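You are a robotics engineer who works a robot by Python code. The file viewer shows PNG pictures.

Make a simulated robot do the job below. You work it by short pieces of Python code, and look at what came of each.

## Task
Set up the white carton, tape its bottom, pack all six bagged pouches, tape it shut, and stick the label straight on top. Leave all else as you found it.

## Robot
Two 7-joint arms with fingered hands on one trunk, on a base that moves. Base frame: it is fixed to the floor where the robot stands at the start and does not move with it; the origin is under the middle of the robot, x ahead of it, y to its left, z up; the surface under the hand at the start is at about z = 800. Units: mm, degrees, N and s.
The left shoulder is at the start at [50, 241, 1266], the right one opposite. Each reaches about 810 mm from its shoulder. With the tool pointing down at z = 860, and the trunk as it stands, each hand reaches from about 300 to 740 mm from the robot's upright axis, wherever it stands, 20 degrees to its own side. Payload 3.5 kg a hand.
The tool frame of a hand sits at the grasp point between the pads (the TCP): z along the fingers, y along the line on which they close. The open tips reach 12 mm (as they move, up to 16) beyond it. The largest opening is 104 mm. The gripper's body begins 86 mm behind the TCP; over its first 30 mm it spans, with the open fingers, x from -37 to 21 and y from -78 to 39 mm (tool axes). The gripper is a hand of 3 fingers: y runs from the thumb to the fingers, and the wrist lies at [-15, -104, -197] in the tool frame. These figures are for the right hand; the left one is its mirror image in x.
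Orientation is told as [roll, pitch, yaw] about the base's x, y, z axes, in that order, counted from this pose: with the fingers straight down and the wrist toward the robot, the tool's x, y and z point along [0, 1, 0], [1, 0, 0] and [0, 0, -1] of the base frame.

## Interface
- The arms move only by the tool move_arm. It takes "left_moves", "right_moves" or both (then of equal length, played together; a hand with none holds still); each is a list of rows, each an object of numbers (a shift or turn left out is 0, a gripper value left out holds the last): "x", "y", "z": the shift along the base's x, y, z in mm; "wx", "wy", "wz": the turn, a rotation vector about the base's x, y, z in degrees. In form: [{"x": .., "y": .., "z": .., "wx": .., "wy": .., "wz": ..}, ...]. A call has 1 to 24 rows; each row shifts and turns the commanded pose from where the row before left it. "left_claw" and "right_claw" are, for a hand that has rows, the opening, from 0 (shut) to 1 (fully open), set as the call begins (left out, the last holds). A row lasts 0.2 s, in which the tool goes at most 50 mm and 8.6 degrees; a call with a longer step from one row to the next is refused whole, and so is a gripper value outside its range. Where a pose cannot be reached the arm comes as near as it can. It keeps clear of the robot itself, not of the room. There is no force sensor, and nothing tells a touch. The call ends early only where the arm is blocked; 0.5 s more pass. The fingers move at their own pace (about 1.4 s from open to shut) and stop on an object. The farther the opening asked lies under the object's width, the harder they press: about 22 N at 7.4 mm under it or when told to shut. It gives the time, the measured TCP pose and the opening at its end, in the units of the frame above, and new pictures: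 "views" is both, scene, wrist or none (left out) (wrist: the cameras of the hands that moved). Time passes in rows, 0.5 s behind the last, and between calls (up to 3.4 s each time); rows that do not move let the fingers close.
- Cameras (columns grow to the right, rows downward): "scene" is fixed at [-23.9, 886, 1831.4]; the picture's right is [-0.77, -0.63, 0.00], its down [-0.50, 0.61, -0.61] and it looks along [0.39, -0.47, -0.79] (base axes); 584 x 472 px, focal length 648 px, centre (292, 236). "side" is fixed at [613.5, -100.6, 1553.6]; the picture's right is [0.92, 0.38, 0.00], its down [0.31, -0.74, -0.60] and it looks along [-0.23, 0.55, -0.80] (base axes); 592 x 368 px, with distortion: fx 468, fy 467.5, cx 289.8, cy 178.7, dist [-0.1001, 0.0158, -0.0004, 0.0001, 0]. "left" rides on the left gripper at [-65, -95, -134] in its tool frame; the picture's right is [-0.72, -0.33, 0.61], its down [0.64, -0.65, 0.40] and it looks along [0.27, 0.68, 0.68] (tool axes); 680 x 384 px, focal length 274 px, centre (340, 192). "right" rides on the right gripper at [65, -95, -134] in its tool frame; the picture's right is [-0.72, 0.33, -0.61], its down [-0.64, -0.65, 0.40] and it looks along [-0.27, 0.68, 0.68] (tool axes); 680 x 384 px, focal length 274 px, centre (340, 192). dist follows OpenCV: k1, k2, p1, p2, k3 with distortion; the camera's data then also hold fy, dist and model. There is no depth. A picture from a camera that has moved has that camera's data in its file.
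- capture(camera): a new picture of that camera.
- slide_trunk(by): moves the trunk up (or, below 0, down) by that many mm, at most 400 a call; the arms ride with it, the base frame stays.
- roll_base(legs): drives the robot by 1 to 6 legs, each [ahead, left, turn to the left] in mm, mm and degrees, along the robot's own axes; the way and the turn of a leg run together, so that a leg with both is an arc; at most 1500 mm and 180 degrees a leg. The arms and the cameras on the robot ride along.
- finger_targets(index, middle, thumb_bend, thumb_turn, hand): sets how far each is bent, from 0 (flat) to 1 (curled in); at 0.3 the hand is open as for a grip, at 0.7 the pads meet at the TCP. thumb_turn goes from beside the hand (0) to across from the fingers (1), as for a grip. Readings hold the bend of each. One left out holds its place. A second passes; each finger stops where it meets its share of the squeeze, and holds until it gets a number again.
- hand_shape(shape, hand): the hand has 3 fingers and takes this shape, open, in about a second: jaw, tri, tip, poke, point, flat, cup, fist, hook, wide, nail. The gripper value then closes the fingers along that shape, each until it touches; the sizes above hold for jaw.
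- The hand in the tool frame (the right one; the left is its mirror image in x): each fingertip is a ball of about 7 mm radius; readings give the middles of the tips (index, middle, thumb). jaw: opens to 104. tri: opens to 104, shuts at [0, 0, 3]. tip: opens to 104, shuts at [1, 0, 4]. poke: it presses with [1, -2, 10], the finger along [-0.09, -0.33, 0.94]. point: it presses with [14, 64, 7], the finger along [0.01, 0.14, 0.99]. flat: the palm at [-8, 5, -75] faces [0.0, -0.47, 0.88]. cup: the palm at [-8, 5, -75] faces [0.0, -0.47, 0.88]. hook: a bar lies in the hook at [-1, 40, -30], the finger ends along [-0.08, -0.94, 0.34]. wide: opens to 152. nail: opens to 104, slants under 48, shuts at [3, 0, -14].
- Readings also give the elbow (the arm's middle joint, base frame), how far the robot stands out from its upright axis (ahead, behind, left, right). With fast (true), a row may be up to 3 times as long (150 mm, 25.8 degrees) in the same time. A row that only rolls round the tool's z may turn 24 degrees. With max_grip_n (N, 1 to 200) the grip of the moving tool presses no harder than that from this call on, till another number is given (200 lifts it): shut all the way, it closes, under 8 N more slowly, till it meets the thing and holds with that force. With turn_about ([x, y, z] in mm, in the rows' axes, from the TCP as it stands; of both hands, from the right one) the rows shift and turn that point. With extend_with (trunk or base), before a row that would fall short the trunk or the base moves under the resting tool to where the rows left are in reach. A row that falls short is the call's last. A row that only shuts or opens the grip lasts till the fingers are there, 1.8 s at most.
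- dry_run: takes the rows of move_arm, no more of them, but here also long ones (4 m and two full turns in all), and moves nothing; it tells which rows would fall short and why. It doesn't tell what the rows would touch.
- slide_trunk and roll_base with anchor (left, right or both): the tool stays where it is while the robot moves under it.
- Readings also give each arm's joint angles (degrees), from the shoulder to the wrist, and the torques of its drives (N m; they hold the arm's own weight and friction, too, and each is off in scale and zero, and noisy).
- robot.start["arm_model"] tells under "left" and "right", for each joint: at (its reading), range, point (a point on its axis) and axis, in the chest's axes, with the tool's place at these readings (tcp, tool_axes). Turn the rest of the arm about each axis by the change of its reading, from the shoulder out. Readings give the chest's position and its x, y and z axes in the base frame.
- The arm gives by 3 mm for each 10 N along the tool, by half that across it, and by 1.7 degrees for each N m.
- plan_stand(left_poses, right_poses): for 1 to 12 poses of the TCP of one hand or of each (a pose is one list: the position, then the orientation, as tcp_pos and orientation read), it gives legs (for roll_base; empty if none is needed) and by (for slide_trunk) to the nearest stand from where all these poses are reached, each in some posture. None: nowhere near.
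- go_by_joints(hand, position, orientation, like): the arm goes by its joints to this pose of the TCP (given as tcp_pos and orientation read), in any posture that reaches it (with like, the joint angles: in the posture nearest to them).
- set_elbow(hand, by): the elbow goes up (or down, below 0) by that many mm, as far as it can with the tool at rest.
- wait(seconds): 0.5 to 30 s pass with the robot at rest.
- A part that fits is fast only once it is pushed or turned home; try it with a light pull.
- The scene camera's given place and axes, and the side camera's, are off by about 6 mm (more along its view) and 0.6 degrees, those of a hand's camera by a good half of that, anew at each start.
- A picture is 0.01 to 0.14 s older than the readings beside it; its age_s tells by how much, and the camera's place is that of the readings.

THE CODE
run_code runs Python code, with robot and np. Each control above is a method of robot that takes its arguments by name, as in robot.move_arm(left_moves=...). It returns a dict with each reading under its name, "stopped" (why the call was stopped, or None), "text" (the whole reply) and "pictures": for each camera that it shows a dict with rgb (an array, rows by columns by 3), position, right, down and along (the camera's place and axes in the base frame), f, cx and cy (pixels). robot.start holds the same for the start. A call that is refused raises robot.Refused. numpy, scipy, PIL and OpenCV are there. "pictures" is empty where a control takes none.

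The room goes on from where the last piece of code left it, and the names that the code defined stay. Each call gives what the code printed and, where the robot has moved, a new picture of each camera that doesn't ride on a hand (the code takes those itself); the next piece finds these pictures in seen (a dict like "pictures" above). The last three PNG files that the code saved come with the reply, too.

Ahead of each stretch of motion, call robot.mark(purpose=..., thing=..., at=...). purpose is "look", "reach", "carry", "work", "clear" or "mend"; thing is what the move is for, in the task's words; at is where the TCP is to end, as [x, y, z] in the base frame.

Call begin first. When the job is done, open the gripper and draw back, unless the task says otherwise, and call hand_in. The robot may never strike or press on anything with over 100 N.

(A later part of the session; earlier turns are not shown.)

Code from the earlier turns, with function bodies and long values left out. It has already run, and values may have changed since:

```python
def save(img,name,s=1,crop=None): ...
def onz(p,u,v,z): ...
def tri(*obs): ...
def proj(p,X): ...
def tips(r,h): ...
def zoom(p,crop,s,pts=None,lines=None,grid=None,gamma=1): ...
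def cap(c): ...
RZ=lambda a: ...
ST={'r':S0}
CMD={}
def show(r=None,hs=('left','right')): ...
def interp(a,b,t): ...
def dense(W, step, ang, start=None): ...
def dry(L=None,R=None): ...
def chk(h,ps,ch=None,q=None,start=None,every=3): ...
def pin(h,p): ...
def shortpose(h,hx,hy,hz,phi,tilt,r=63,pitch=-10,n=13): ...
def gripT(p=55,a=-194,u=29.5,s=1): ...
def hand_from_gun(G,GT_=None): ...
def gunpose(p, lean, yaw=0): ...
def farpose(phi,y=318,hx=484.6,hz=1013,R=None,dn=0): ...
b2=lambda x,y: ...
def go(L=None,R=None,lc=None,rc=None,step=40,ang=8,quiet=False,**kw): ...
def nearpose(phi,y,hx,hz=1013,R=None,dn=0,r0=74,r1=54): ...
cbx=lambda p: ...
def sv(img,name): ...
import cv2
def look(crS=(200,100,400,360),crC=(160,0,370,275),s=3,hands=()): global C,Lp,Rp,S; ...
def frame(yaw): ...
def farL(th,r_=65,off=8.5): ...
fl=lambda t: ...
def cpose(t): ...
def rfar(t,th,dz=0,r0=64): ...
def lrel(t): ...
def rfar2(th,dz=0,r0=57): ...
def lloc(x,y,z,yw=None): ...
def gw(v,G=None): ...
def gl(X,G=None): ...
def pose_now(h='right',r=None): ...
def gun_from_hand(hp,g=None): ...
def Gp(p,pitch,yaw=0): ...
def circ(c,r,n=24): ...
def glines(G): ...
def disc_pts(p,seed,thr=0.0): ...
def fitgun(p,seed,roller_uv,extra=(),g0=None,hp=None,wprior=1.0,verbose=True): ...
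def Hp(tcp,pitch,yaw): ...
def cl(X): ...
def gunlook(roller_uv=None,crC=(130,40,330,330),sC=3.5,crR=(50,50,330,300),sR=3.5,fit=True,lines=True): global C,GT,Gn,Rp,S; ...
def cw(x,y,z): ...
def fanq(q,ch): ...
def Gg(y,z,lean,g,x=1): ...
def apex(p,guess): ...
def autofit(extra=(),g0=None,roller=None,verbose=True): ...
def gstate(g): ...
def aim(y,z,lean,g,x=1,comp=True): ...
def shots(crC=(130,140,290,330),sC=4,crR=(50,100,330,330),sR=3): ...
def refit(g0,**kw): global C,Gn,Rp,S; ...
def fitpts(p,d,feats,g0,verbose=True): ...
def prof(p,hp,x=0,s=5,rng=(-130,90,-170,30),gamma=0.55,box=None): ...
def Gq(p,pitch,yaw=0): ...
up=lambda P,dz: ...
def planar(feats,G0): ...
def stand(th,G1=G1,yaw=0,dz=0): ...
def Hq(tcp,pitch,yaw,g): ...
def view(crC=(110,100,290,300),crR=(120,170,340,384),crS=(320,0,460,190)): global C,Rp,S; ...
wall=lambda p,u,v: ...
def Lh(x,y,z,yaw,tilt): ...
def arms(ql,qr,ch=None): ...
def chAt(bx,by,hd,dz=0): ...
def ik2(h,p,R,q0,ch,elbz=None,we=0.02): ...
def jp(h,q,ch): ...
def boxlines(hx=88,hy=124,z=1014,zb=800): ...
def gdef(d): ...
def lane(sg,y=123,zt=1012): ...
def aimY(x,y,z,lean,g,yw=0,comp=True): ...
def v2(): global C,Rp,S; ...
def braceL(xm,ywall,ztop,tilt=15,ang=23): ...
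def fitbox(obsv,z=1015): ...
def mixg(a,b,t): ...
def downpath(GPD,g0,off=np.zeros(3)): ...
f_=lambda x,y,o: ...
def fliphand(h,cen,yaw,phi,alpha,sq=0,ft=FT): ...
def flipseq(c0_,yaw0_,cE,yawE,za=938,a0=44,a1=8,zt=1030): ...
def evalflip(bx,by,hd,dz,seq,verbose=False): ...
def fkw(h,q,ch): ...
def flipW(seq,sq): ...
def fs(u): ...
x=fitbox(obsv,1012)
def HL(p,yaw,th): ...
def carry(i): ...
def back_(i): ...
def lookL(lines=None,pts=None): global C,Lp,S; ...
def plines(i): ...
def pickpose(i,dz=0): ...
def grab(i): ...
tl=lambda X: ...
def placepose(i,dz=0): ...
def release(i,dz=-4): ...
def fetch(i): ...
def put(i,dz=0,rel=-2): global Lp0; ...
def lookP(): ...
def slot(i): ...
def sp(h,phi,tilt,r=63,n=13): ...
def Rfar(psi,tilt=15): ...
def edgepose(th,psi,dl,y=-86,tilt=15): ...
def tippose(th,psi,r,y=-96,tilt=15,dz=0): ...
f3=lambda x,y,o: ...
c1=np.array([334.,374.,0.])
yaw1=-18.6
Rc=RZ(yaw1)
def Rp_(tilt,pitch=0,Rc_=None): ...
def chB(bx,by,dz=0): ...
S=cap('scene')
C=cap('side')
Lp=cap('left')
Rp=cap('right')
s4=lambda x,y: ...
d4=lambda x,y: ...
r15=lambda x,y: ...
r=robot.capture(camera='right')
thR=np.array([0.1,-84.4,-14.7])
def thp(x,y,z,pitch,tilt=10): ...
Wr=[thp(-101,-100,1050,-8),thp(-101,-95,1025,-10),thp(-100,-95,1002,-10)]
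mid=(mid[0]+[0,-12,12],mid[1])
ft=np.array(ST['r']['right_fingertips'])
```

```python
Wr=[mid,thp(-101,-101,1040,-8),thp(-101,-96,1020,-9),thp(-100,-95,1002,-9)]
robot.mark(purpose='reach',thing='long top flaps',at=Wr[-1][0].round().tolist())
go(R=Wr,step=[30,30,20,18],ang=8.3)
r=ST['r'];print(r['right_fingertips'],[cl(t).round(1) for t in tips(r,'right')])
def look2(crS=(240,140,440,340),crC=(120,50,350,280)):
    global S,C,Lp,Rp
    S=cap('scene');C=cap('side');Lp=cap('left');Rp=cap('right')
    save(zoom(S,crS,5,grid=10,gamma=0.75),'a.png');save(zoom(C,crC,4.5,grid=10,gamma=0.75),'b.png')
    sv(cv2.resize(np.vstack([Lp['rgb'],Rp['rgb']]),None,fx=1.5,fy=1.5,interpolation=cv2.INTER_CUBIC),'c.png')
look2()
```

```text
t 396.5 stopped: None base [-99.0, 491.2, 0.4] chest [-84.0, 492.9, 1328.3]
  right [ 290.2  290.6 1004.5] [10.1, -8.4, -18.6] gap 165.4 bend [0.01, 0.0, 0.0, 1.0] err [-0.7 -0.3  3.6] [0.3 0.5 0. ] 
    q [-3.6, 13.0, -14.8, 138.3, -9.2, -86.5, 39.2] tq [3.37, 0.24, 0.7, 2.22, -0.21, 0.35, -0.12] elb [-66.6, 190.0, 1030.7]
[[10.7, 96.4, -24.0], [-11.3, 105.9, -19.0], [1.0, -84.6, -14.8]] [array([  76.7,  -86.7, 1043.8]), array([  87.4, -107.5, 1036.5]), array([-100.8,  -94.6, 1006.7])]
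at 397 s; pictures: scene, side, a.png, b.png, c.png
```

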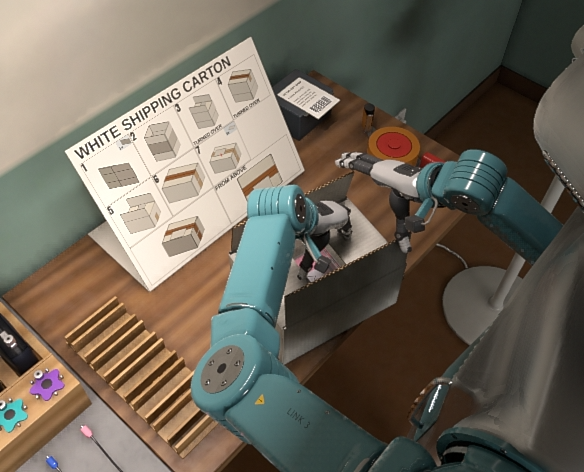

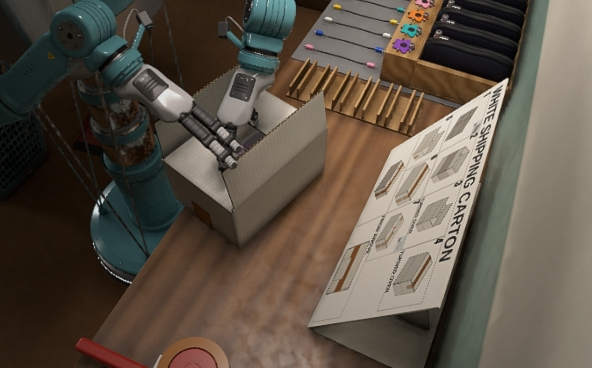

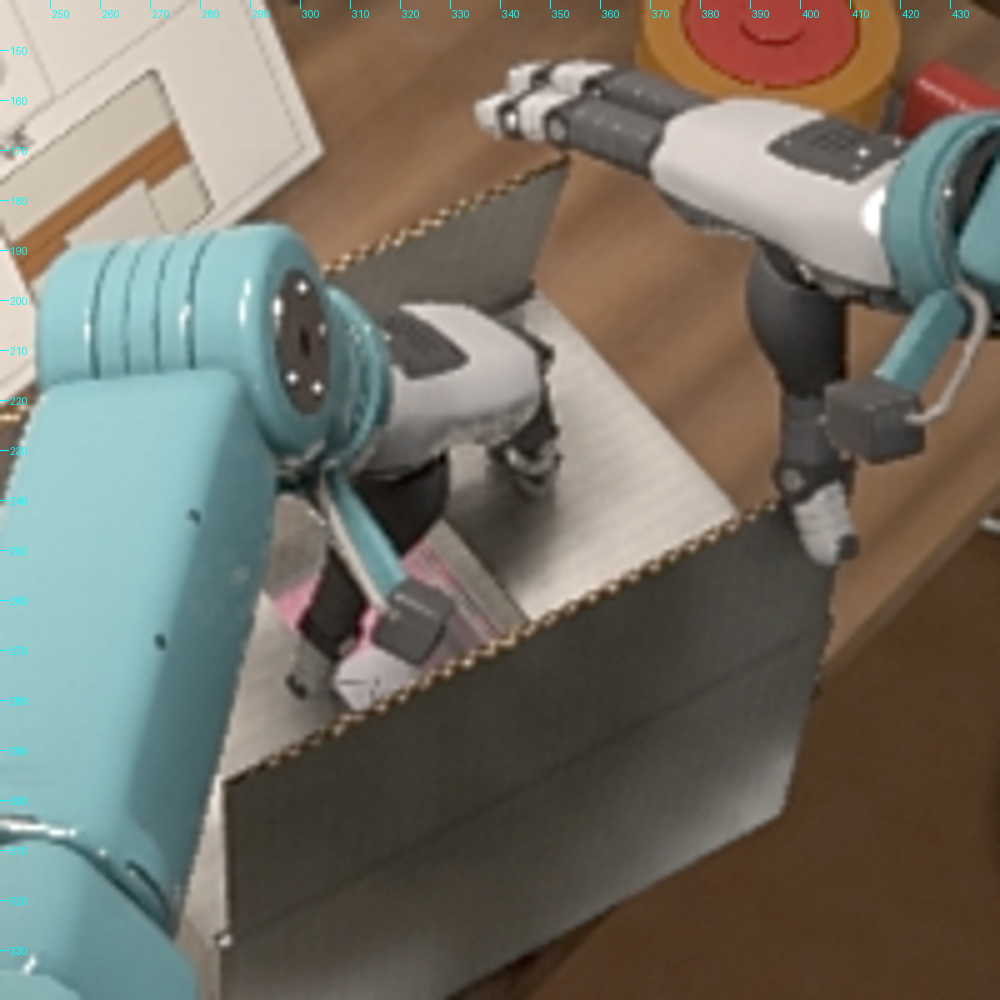

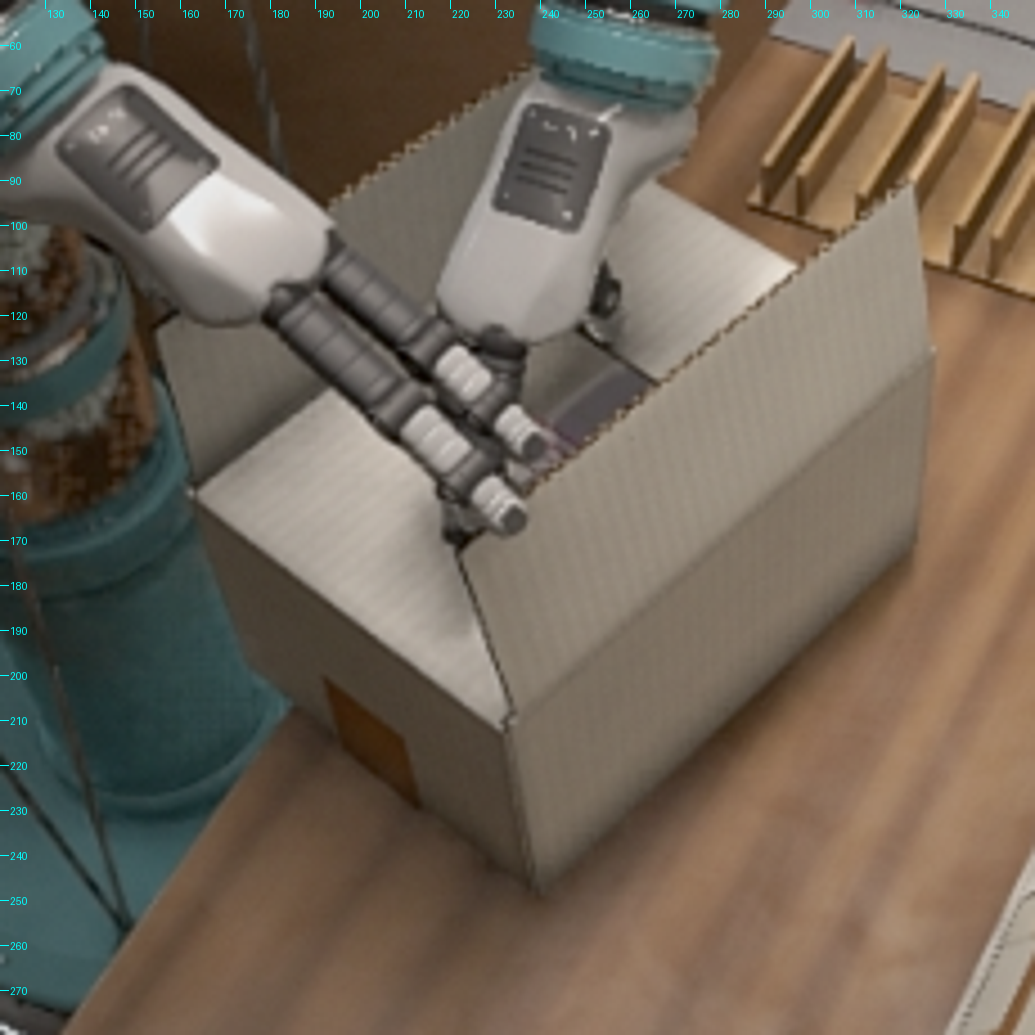

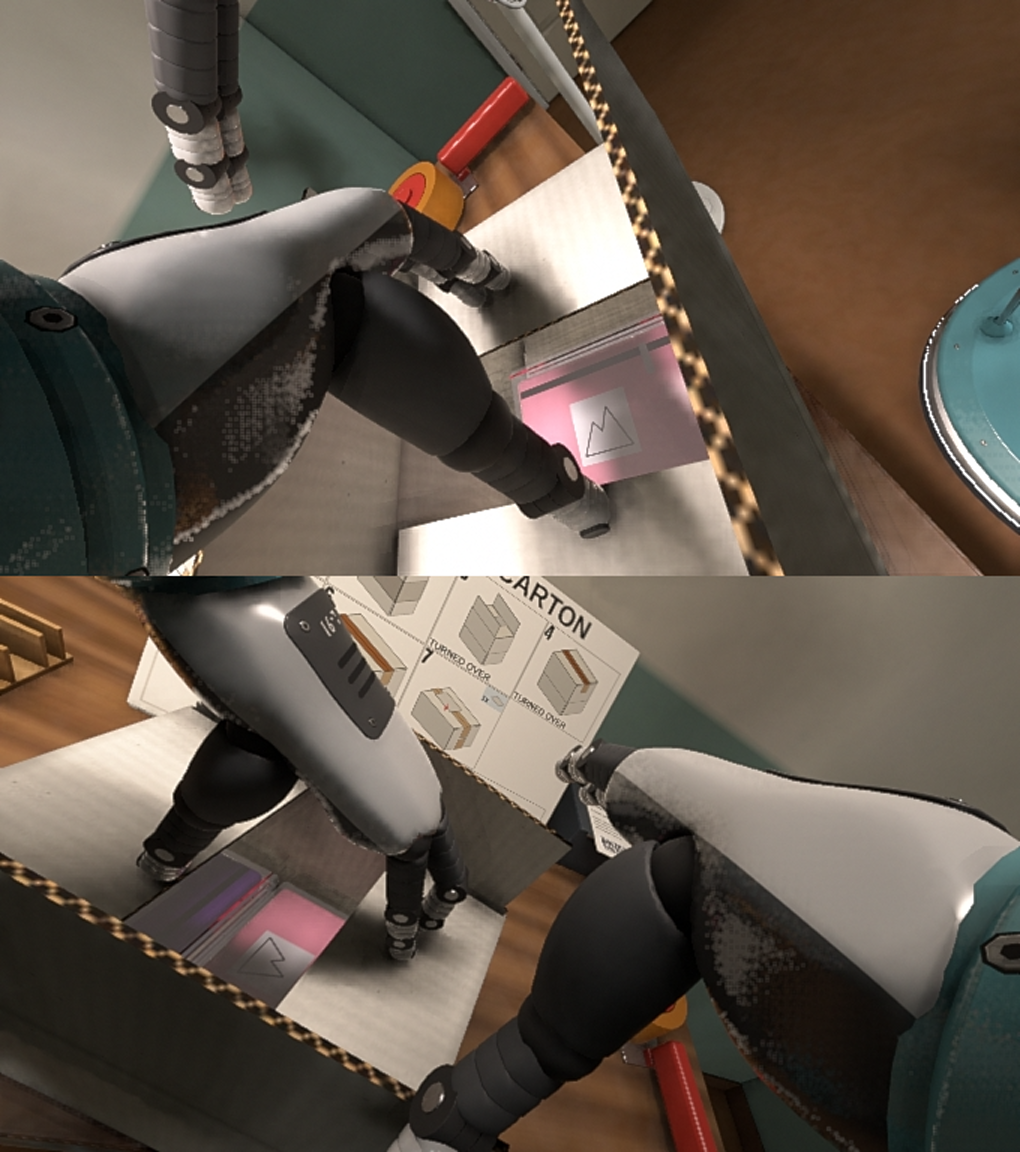

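```python
robot.mark(purpose='work',thing='long top flaps',at=cw(0,-90,993).round().tolist())
go(R=[thp(-94,-93,1003,-4),thp(-91,-92,1001,3)],step=15,ang=5,quiet=True)
r=ST['r'];print([cl(t).round(1) for t in tips(r,'right')],cl(CMD['right'][0]))
tp=[cl(t) for t in tips(r,'right')]
if tp[0][2]<1008 and tp[0][0]>79:
    z0=cl(CMD['right'][0])[2]
    go(R=[(cw(x,-90,z),Rp_(10,p)) for x,z,p in((-6,z0+3,2.5),(-4,z0+6,1.5),(-2,z0+9,0.5),(0,z0+10,0),(0,z0+10,0))],rc=0.72)
r=ST['r'];print(r['right_fingertips'],[cl(t).round(1) for t in tips(r,'right')])
look2()
```

```text
[array([  89.2,  -83.5, 1005.6]), array([  98. , -104.3,  996.1]), array([ -91.4,  -93.1, 1009.7])] [ -7.5 -89.5 982.1]
t 398.9 stopped: None base [-99.0, 491.2, 0.4] chest [-83.0, 493.1, 1328.6]
  right [305.5 289.1 993. ] [10.4, 0.3, -18.7] gap 134.9 bend [0.21, 0.26, 0.0, 1.0] err [0.2 0.4 0.9] [ 0.5  0.2 -0.1] 
    q [4.1, 13.7, -12.5, 131.3, 0.1, -93.8, 39.3] tq [5.35, 0.32, 0.63, 3.95, -0.18, 0.65, 0.16] elb [-29.4, 187.2, 1034.8]
[[6.3, 74.2, -8.4], [-11.2, 66.9, 2.5], [0.2, -80.2, -12.0]] [array([  74.3,  -85. , 1002. ]), array([  66.9, -100.2,  988.2]), array([ -80.1,  -91.4, 1005.3])]
at 399 s; pictures: scene, side, a.png, b.png, c.png
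```

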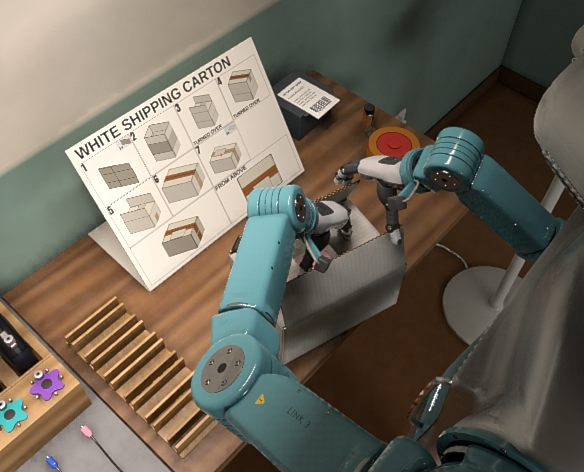

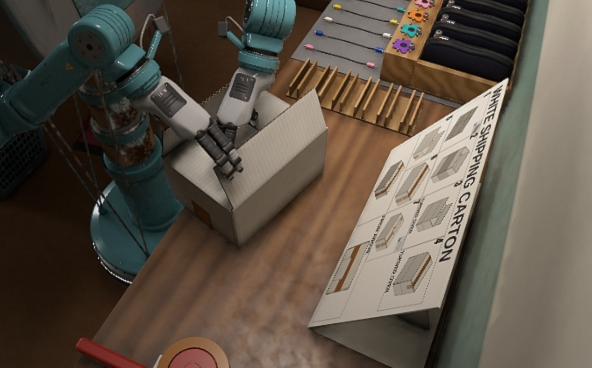

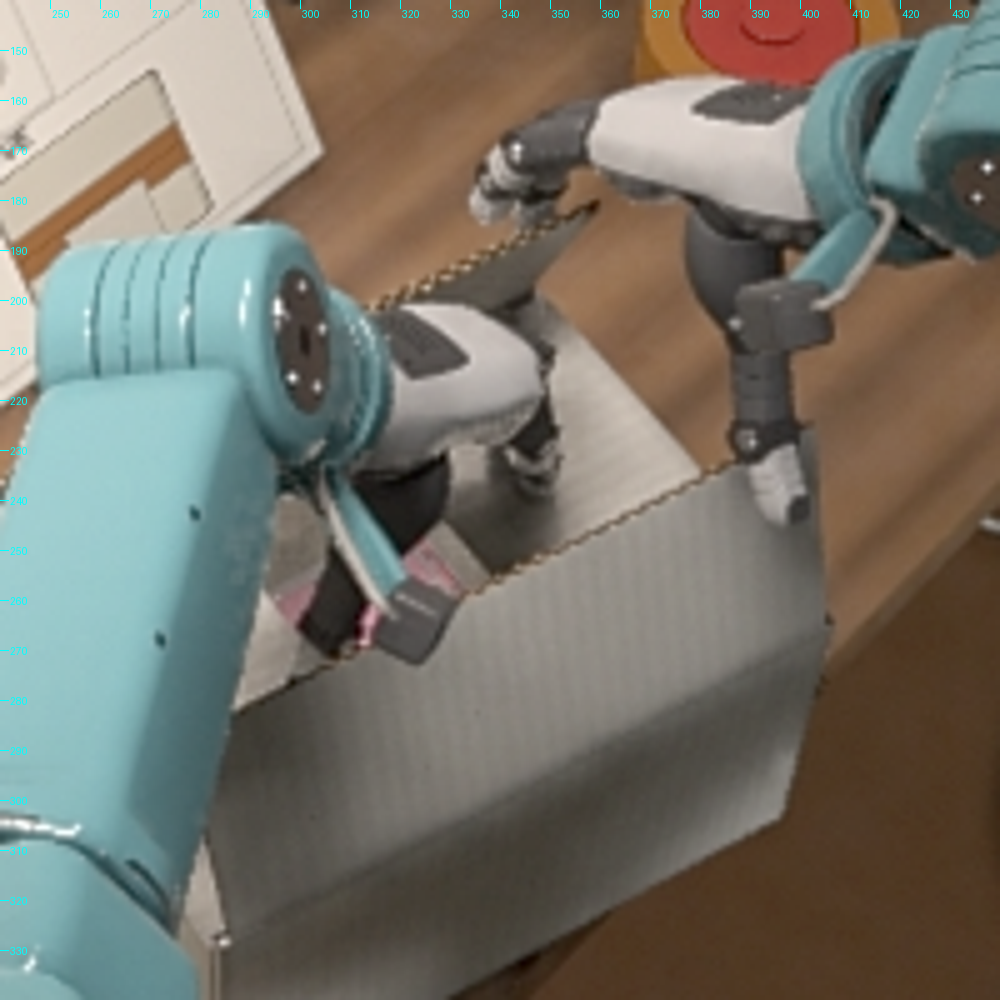

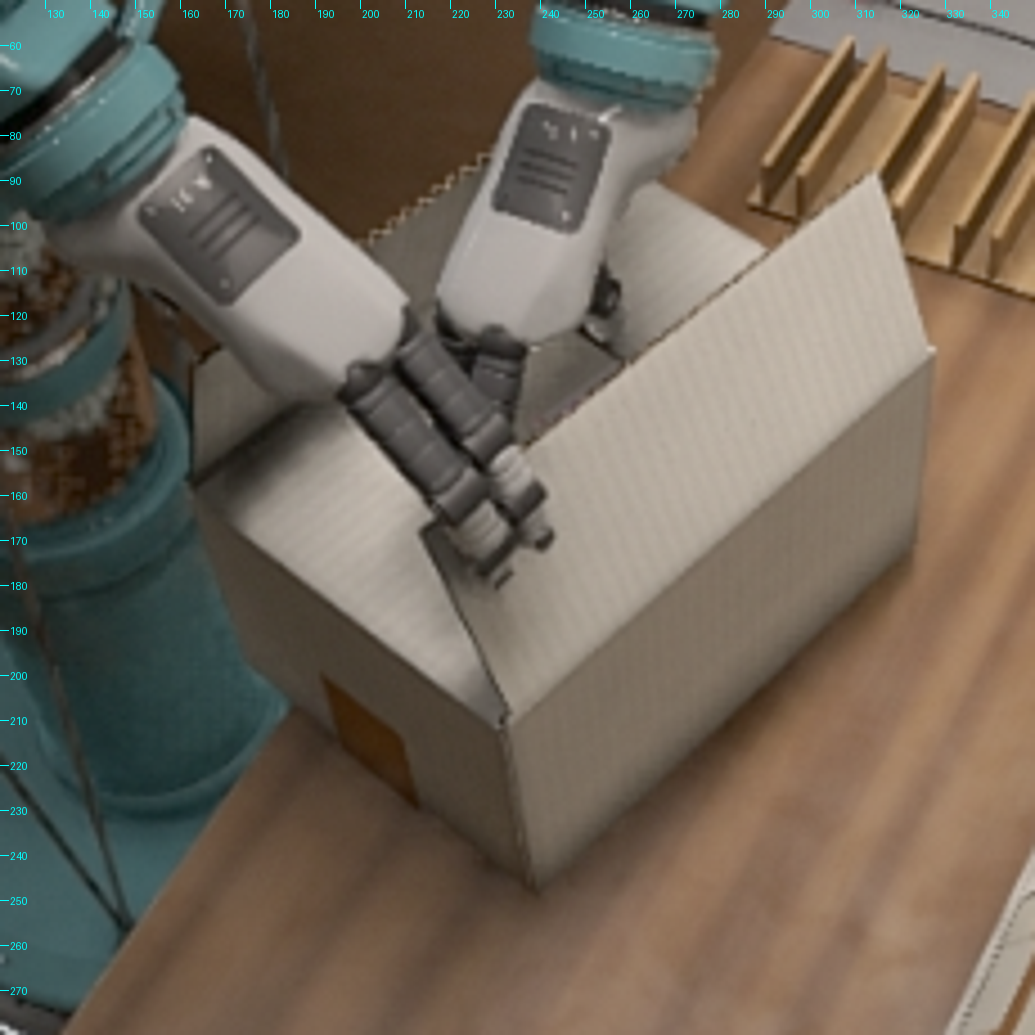

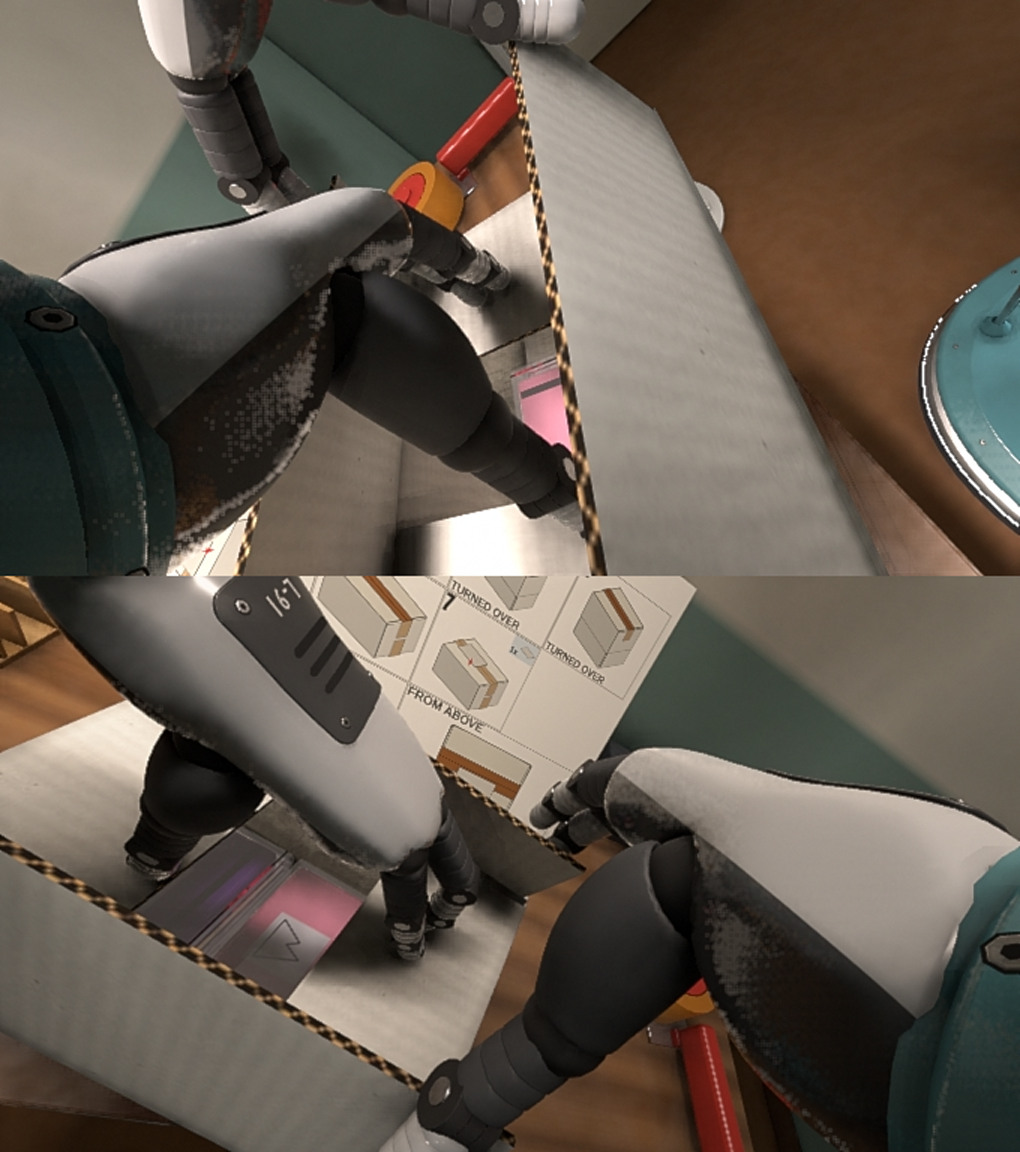

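```python
piv=cw(0,76,0); pR,RR=CMD['right']; pL,RL=CMD['left']
Wr=[];Wl=[]
for t in (0.08,0.25,0.5,0.75,0.92,1.0):
    A_=RZ(19.6*t); p=piv+A_@(pR-piv)+np.array([3*t,0,-5*min(1,2*t)]); Wr.append((p,A_@RR))
    cc=piv+A_@(c1-piv); Wl.append((cc+A_@Rc@np.array([0,-12*(1-t)+2*t,935.]),RZ(0.9*t)@RL))
print(Wr[-1][0],Wl[-1][0])
robot.mark(purpose='mend',thing='white carton',at=Wr[-1][0].round().tolist())
go(Wl,Wr,step=15)
r=ST['r'];print(r['right_fingertips'],tips(r,'right').round(1),tips(r,'left').round(1))
look2(crS=(220,130,420,330),crC=(130,40,360,270))
```

```text
[364.1 280.1 987.1] [359.5 372.  935. ]
t 400.7 stopped: None base [-99.0, 491.2, 0.4] chest [-83.3, 493.0, 1328.9]
  left [357.7 372.6 934.8] [0.1, -0.1, -89.3] gap 98.0 bend [0.31, 0.3, 0.33, 0.97] err [-1.8  0.6 -0.2] [-0.1 -0.1  0.3] 
    q [66.2, -2.3, -85.2, 54.7, 89.1, -49.3, -42.4] tq [12.35, -0.78, 4.35, 2.12, 0.1, -0.02, -0.04] elb [206.4, 696.7, 1195.8]
  right [363.7 279.5 987.4] [10.0, 0.2, 0.5] gap 136.0 bend [0.21, 0.28, 0.0, 1.0] err [-0.4 -0.6  0.3] [-0.   0.2 -0.5] 
    q [14.3, 20.1, -9.8, 116.2, 21.3, -84.4, 22.5] tq [7.64, 1.87, 1.58, 3.27, -0.16, 0.78, -0.04] elb [22.8, 151.7, 1052.2]
[[4.8, 73.7, -7.2], [-11.1, 62.7, 1.7], [1.3, -79.8, -12.3]] [[ 437.4  283.6  995.1]
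 [ 426.5  269.4  983.6]
 [ 284.   277.9 1000. ]] [[352.5 315.9 931.5]
 [369.2 314.3 931.4]
 [356.6 428.9 931.7]]
at 401 s; pictures: scene, side, a.png, b.png, c.png
```

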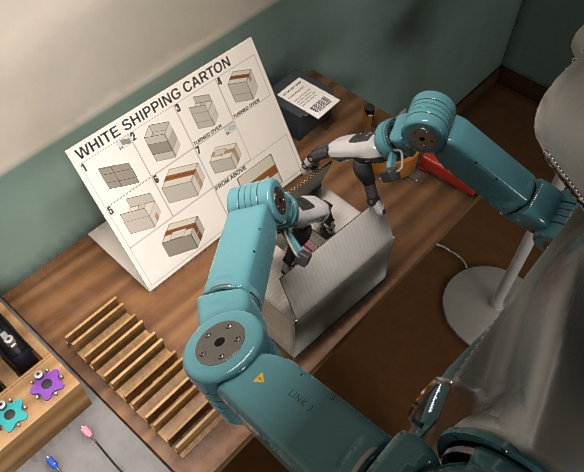

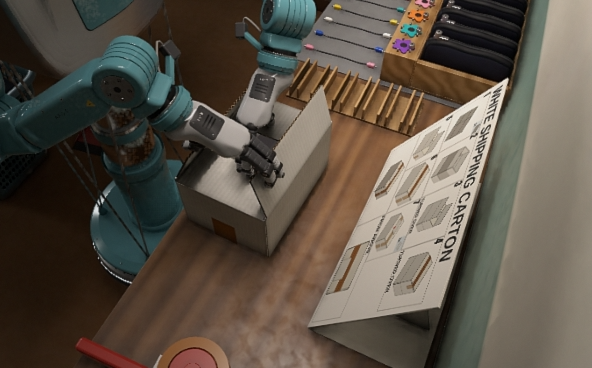

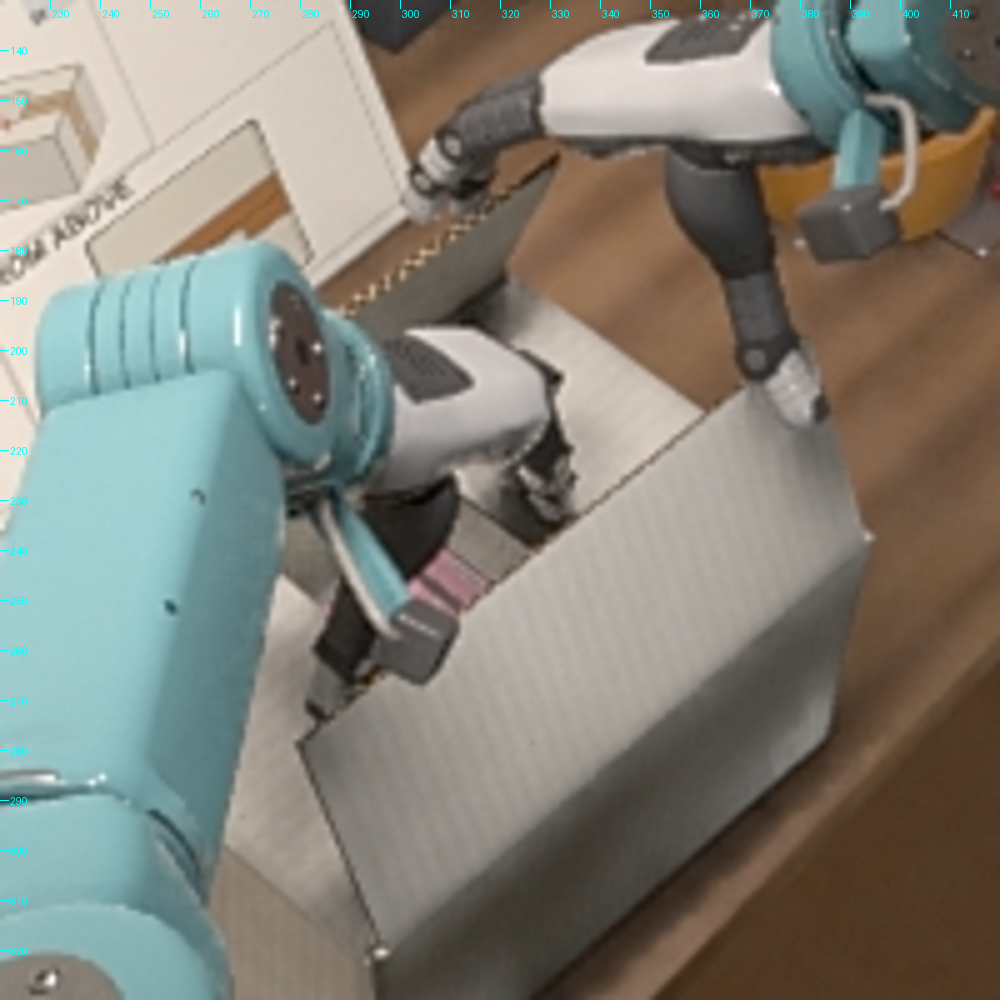

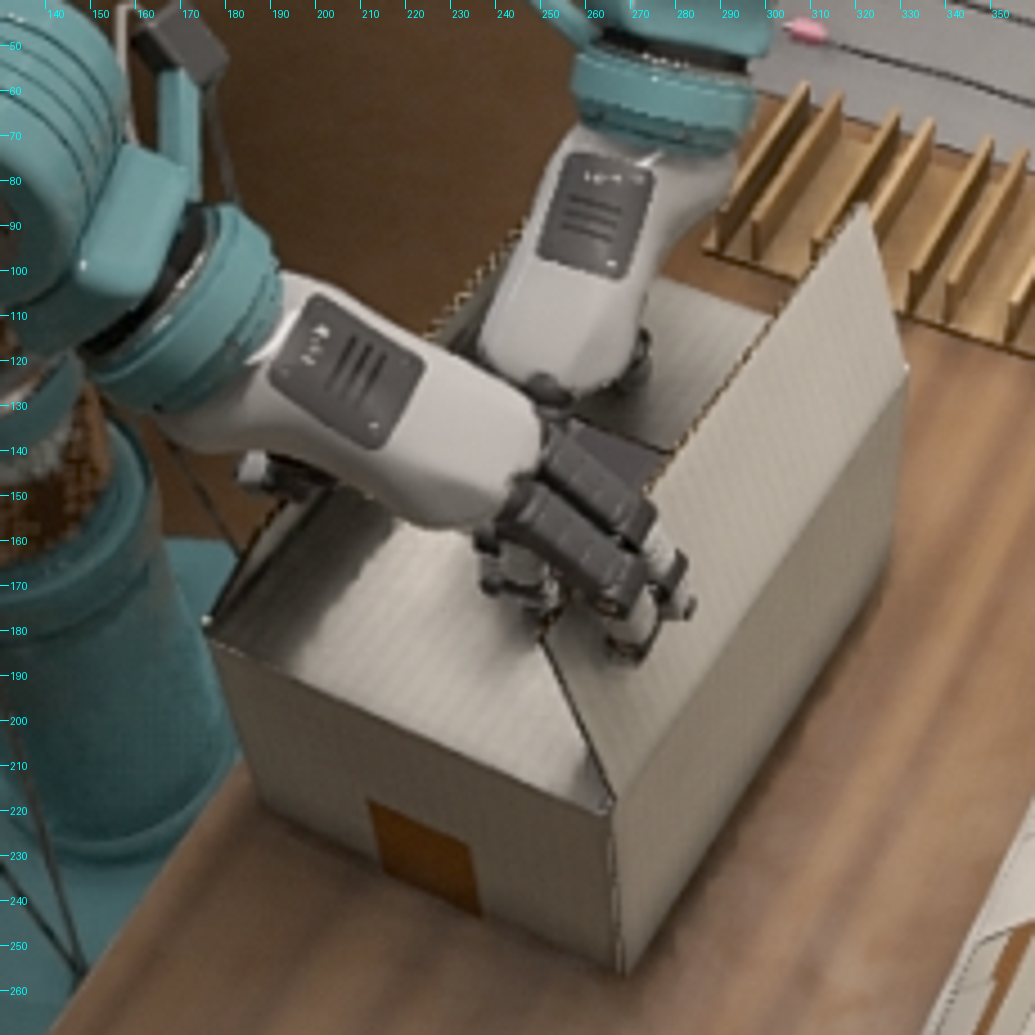

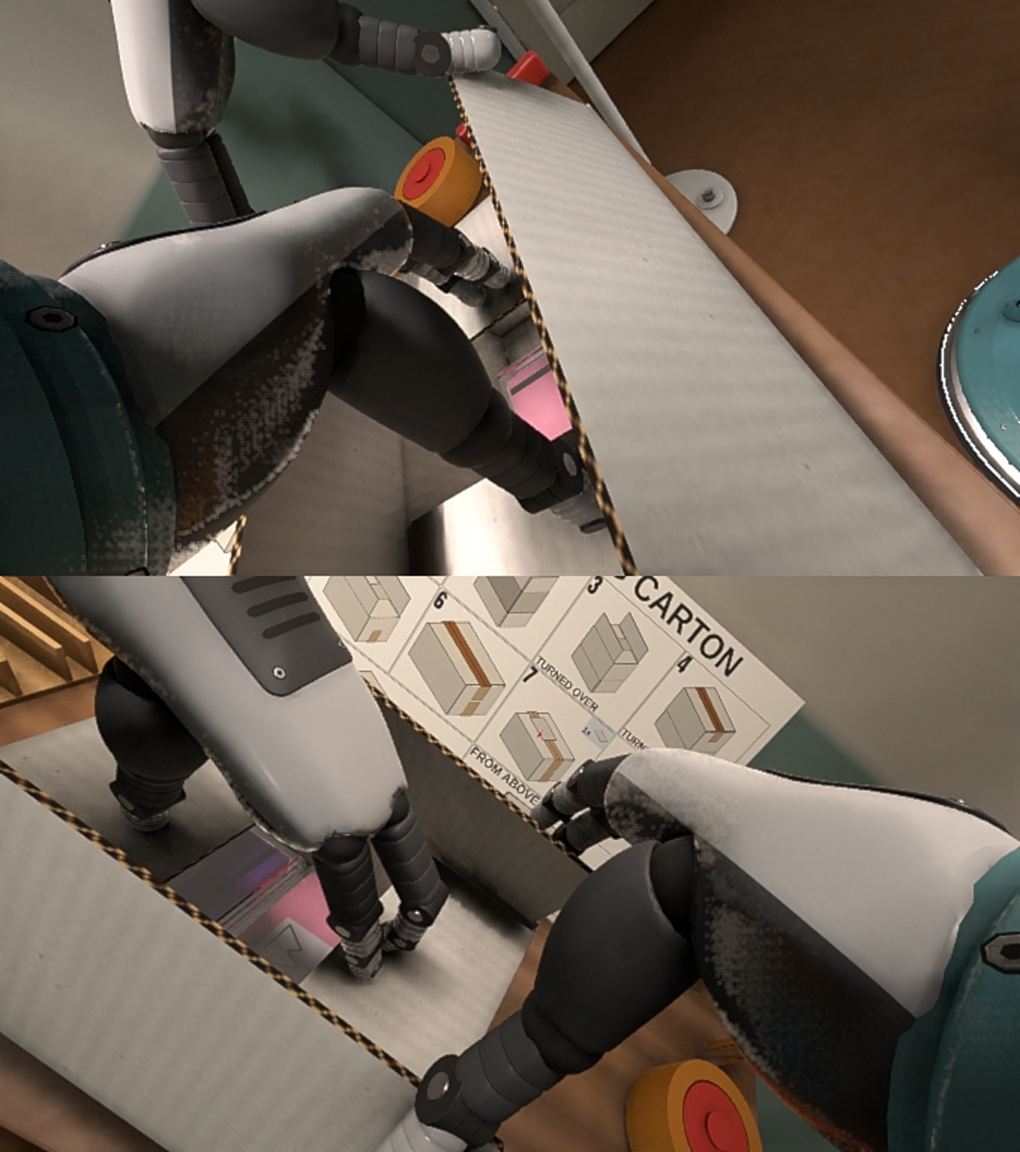

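```python
s5=lambda x,y:(S,220+x/5,130+y/5); d45=lambda x,y:(C,130+x/4.5,40+y/4.5); r15=lambda x,y:(Rp,x/1.5,(y-576)/1.5); l15=lambda x,y:(Lp,x/1.5,y/1.5)
for nm,o in (('near-right hinge',[s5(868,537),d45(206,621),l15(590,104)]),('far-right hinge',[s5(507,277),d45(612,808),r15(535,927)]),('far-right top',[s5(557,157),d45(541,638)]),('far-left top',[d45(863,205)])):
    if len(o)>1: X,e=tri(*o); print(nm,X.round(1),np.round(e,1))
x=fitbox([(*s5(868,537),(-86,-120)),(*s5(381,953),(-86,120)),(*d45(206,621),(-86,-120)),(*d45(612,808),(86,-120)),(*d45(906,370),(86,120))],z=929)
c1=np.array([x[0],x[1],0]);yaw1=x[2];Rc=RZ(yaw1)
def flapang(obs,sg,y):
    p,u,v=obs
    f=lambda t:np.linalg.norm(proj(p,cw(sg*(85-84*np.sin(np.radians(t))),y,929+84*np.cos(np.radians(t))))-[u,v])
    ts=np.arange(-10,100,0.5);e=[f(t) for t in ts];return ts[np.argmin(e)],round(min(e),1)
print('near',flapang(s5(300,742),-1,116),flapang(l15(452,76),-1,-116),'far',flapang(d45(863,205),1,116),flapang(d45(541,638),1,-116),flapang(s5(557,157),1,-116))
r=ST['r'];print([cl(t).round(1) for t in tips(r,'right')],[cl(t).round(1) for t in tips(r,'left')],cl(CMD['right'][0]))
```

```text
near-right hinge [258.4 256.5 930.4] [1.3 0.9 1.7]
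far-right hinge [430.4 241.8 925.4] [0.7 0.2 0.6]
far-right top [ 408.   246.4 1008.8] [0.9 0.9]
Traceback (most recent call last):
  File "code235", line 4, in <module>
    x=fitbox([(*s5(868,537),(-86,-120)),(*s5(381,953),(-86,120)),(*d45(206,621),(-86,-120)),(*d45(612,808),(86,-120)),(*d45(906,370),(86,120))],z=929)
  File "code171", line 3, in fitbox
    Pw=np.array([onz(p,*uv,z)[:2] for p,uv,l in obsv]);Lc=np.array([l for p,uv,l in obsv],float)
                                      ^^^^^^
ValueError: too many values to unpack (expected 3)
at 401 s; pictures: none, as the robot has not moved
```

```python
ob=lambda o,l:(o[0],o[1:],l)
x=fitbox([ob(s5(868,537),(-86,-120)),ob(s5(381,953),(-86,120)),ob(d45(206,621),(-86,-120)),ob(d45(612,808),(86,-120)),ob(d45(906,370),(86,120))],z=929)
c1=np.array([x[0],x[1],0]);yaw1=x[2];Rc=RZ(yaw1)
def flapang(obs,sg,y):
    p,u,v=obs
    f=lambda t:np.linalg.norm(proj(p,cw(sg*(85-84*np.sin(np.radians(t))),y,929+84*np.cos(np.radians(t))))-[u,v])
    ts=np.arange(-10,100,0.5);e=[f(t) for t in ts];return ts[np.argmin(e)],round(min(e),1)
print('near',flapang(s5(300,742),-1,116),flapang(l15(452,76),-1,-116),'far',flapang(d45(863,205),1,116),flapang(d45(541,638),1,-116),flapang(s5(557,157),1,-116))
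r=ST['r'];print([cl(t).round(1) for t in tips(r,'right')],[cl(t).round(1) for t in tips(r,'left')],cl(CMD['right'][0]))
```

```text
[358.2 366.   -6.1] [[0.4, -1.0], [0.2, 3.5], [1.4, -0.7], [-0.7, -2.1], [-1.3, 0.2]]
near (np.float64(26.5), np.float64(1.5)) (np.float64(30.5), np.float64(7.4)) far (np.float64(14.0), np.float64(0.6)) (np.float64(15.5), np.float64(0.7)) (np.float64(15.5), np.float64(1.8))
[array([ 87.5, -73.5, 995.1]), array([ 78.2, -88.8, 983.6]), array([ -64.5,  -95.4, 1000. ])] [array([ -0.3, -50.4, 931.5]), array([ 16.5, -50.2, 931.4]), array([ -8.2,  62.4, 931.7])] [ 15.  -84.8 987.1]
at 401 s; pictures: none, as the robot has not moved
```

```python
robot.mark(purpose='work',thing='long top flaps',at=cw(3,-86,986).round().tolist())
Rq=RZ(2)@Rp_(10)
Wr=[interp(CMD['right'],(cw(3,-86,986),Rq),t) for t in (0.2,0.45,0.7,0.9,1,1)]
go(R=Wr,rc=0.57)
r=ST['r'];print(r['right_fingertips'],[cl(t).round(1) for t in tips(r,'right')])
look2(crS=(220,130,420,330),crC=(130,40,360,270))
```

```text
t 402.2 stopped: None base [-99.0, 491.2, 0.4] chest [-82.8, 493.1, 1328.9]
  right [354.2 279.4 989.9] [10.3, 0.4, -3.8] gap 135.6 bend [0.21, 0.27, 0.0, 1.0] err [ 2.2 -0.8  3.9] [0.3 0.4 0.3] 
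    q [12.3, 19.0, -9.6, 119.4, 17.4, -86.2, 26.4] tq [4.39, 2.49, 0.99, 3.02, 0.2, -0.38, -0.01] elb [11.4, 160.0, 1048.2]
[[4.8, 73.7, -7.2], [-10.2, 64.8, 1.8], [-1.7, -78.9, -12.1]] [array([ 78.8, -80.2, 997.3]), array([ 70.3, -93.7, 985.9]), array([ -73.4,  -93.5, 1002.1])]
at 402 s; pictures: scene, side, a.png, b.png, c.png
```

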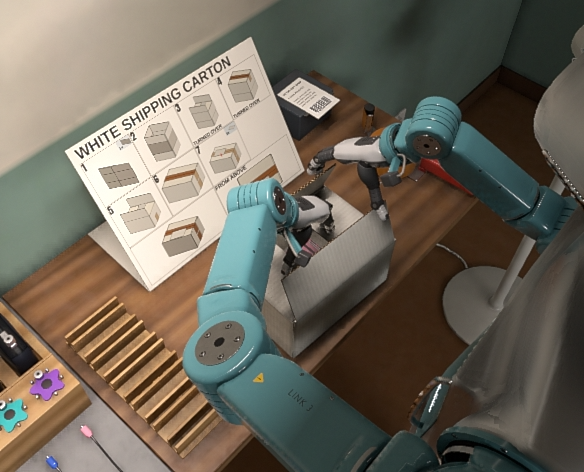

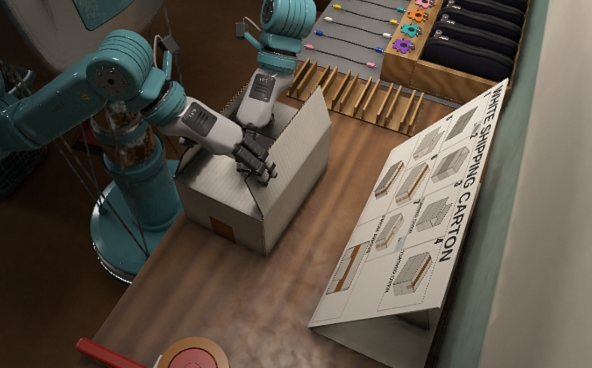

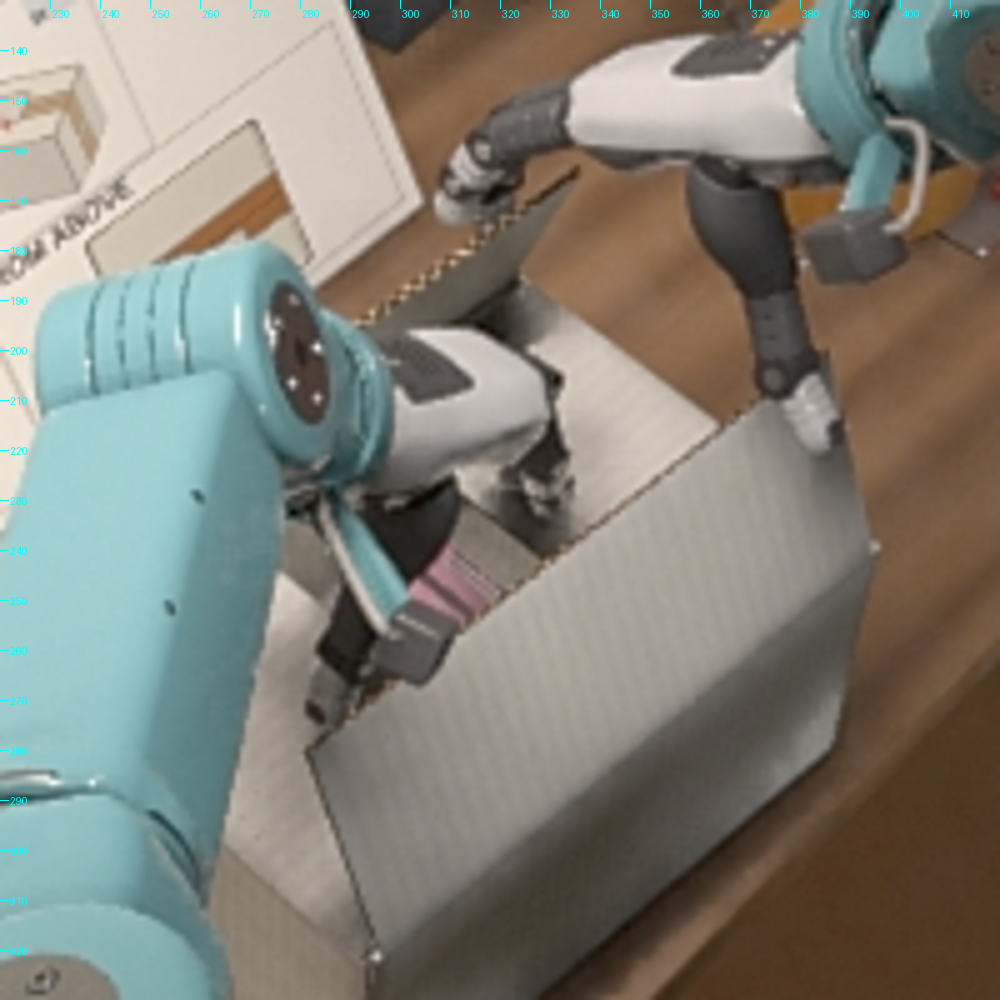

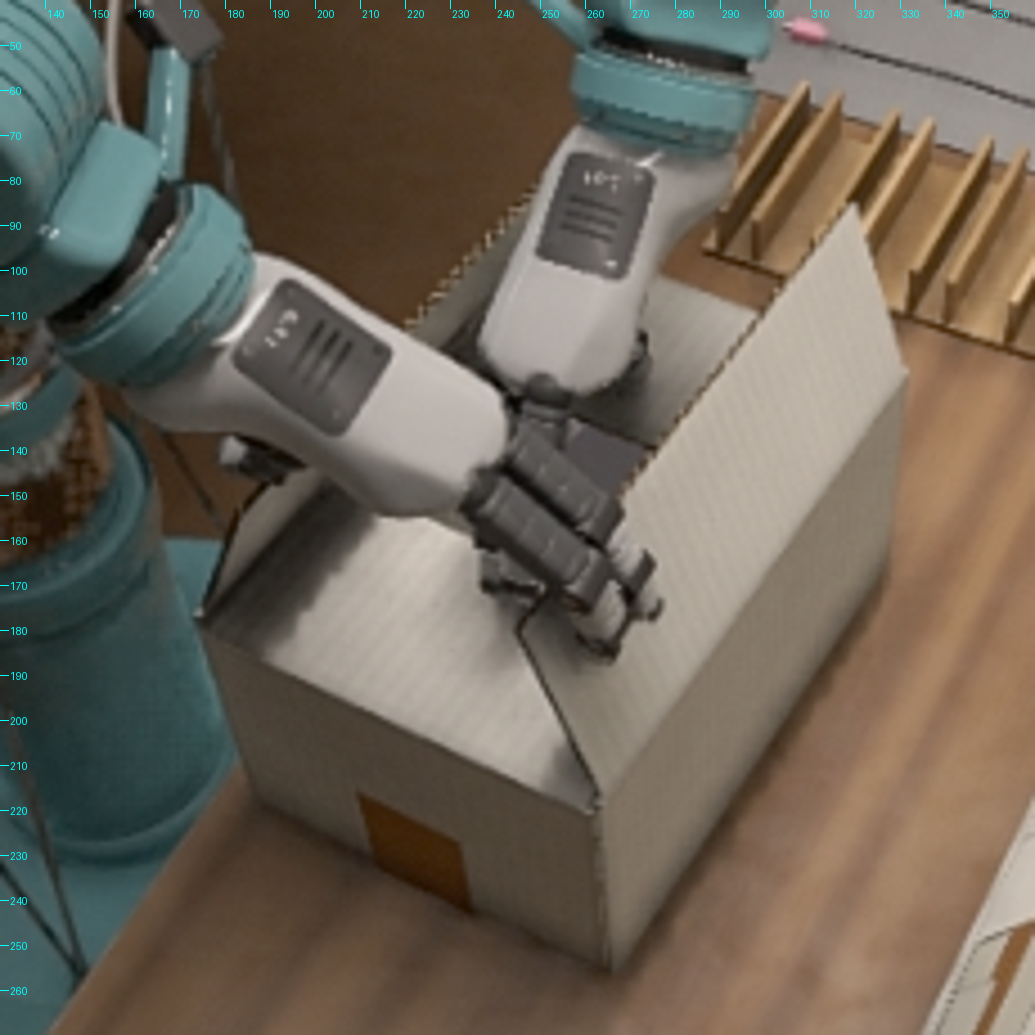

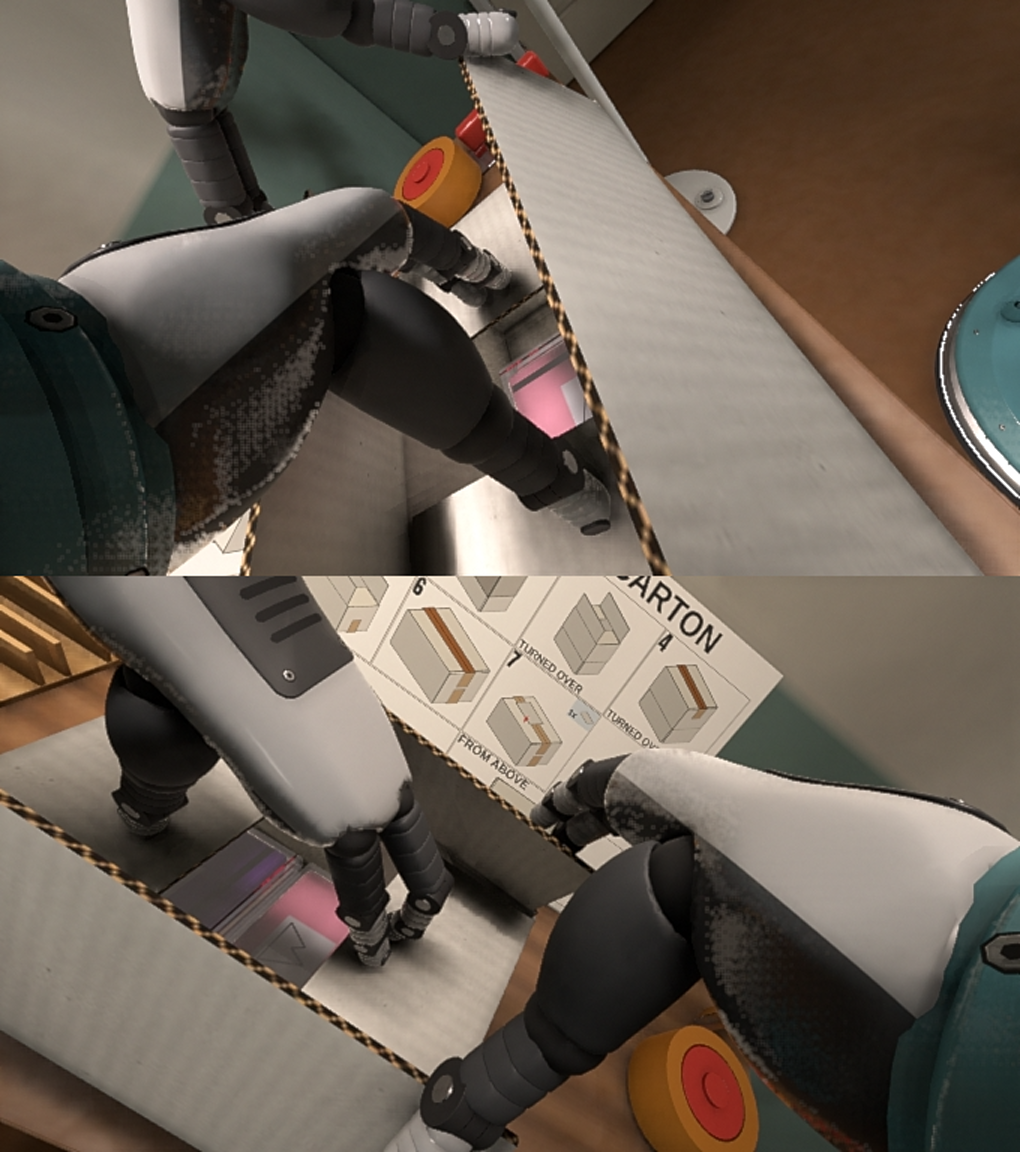

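```python
r=robot.finger_targets(index=0.37,middle=0.37,thumb_bend=0.39,hand='right');ST['r']=r;show(hs=['right'])
print(r['right_fingertips'],[cl(t).round(1) for t in tips(r,'right')])
look2(crS=(220,130,420,330),crC=(130,40,360,270))
```

```text
t 403.5 stopped: None base [-99.0, 491.2, 0.4] chest [-82.6, 493.4, 1328.9]
  right [353.3 281.4 988.2] [10.3, 0.4, -4.2] gap 112.6 bend [0.35, 0.33, 0.03, 1.0] err [1.3 1.2 2.2] [ 0.3  0.4 -0.1] 
    q [12.1, 18.8, -9.8, 119.5, 16.7, -86.1, 26.9] tq [5.21, 2.43, 0.98, 3.81, -0.16, -0.36, -0.1] elb [14.1, 155.6, 1047.2]
[[6.4, 52.7, 3.5], [-11.6, 55.5, 3.6], [-6.8, -73.7, -4.7]] [array([ 56.5, -76. , 985.5]), array([ 59.9, -93.6, 982.2]), array([-69.3, -94.6, 992.1])]
at 404 s; pictures: scene, side, a.png, b.png, c.png
```

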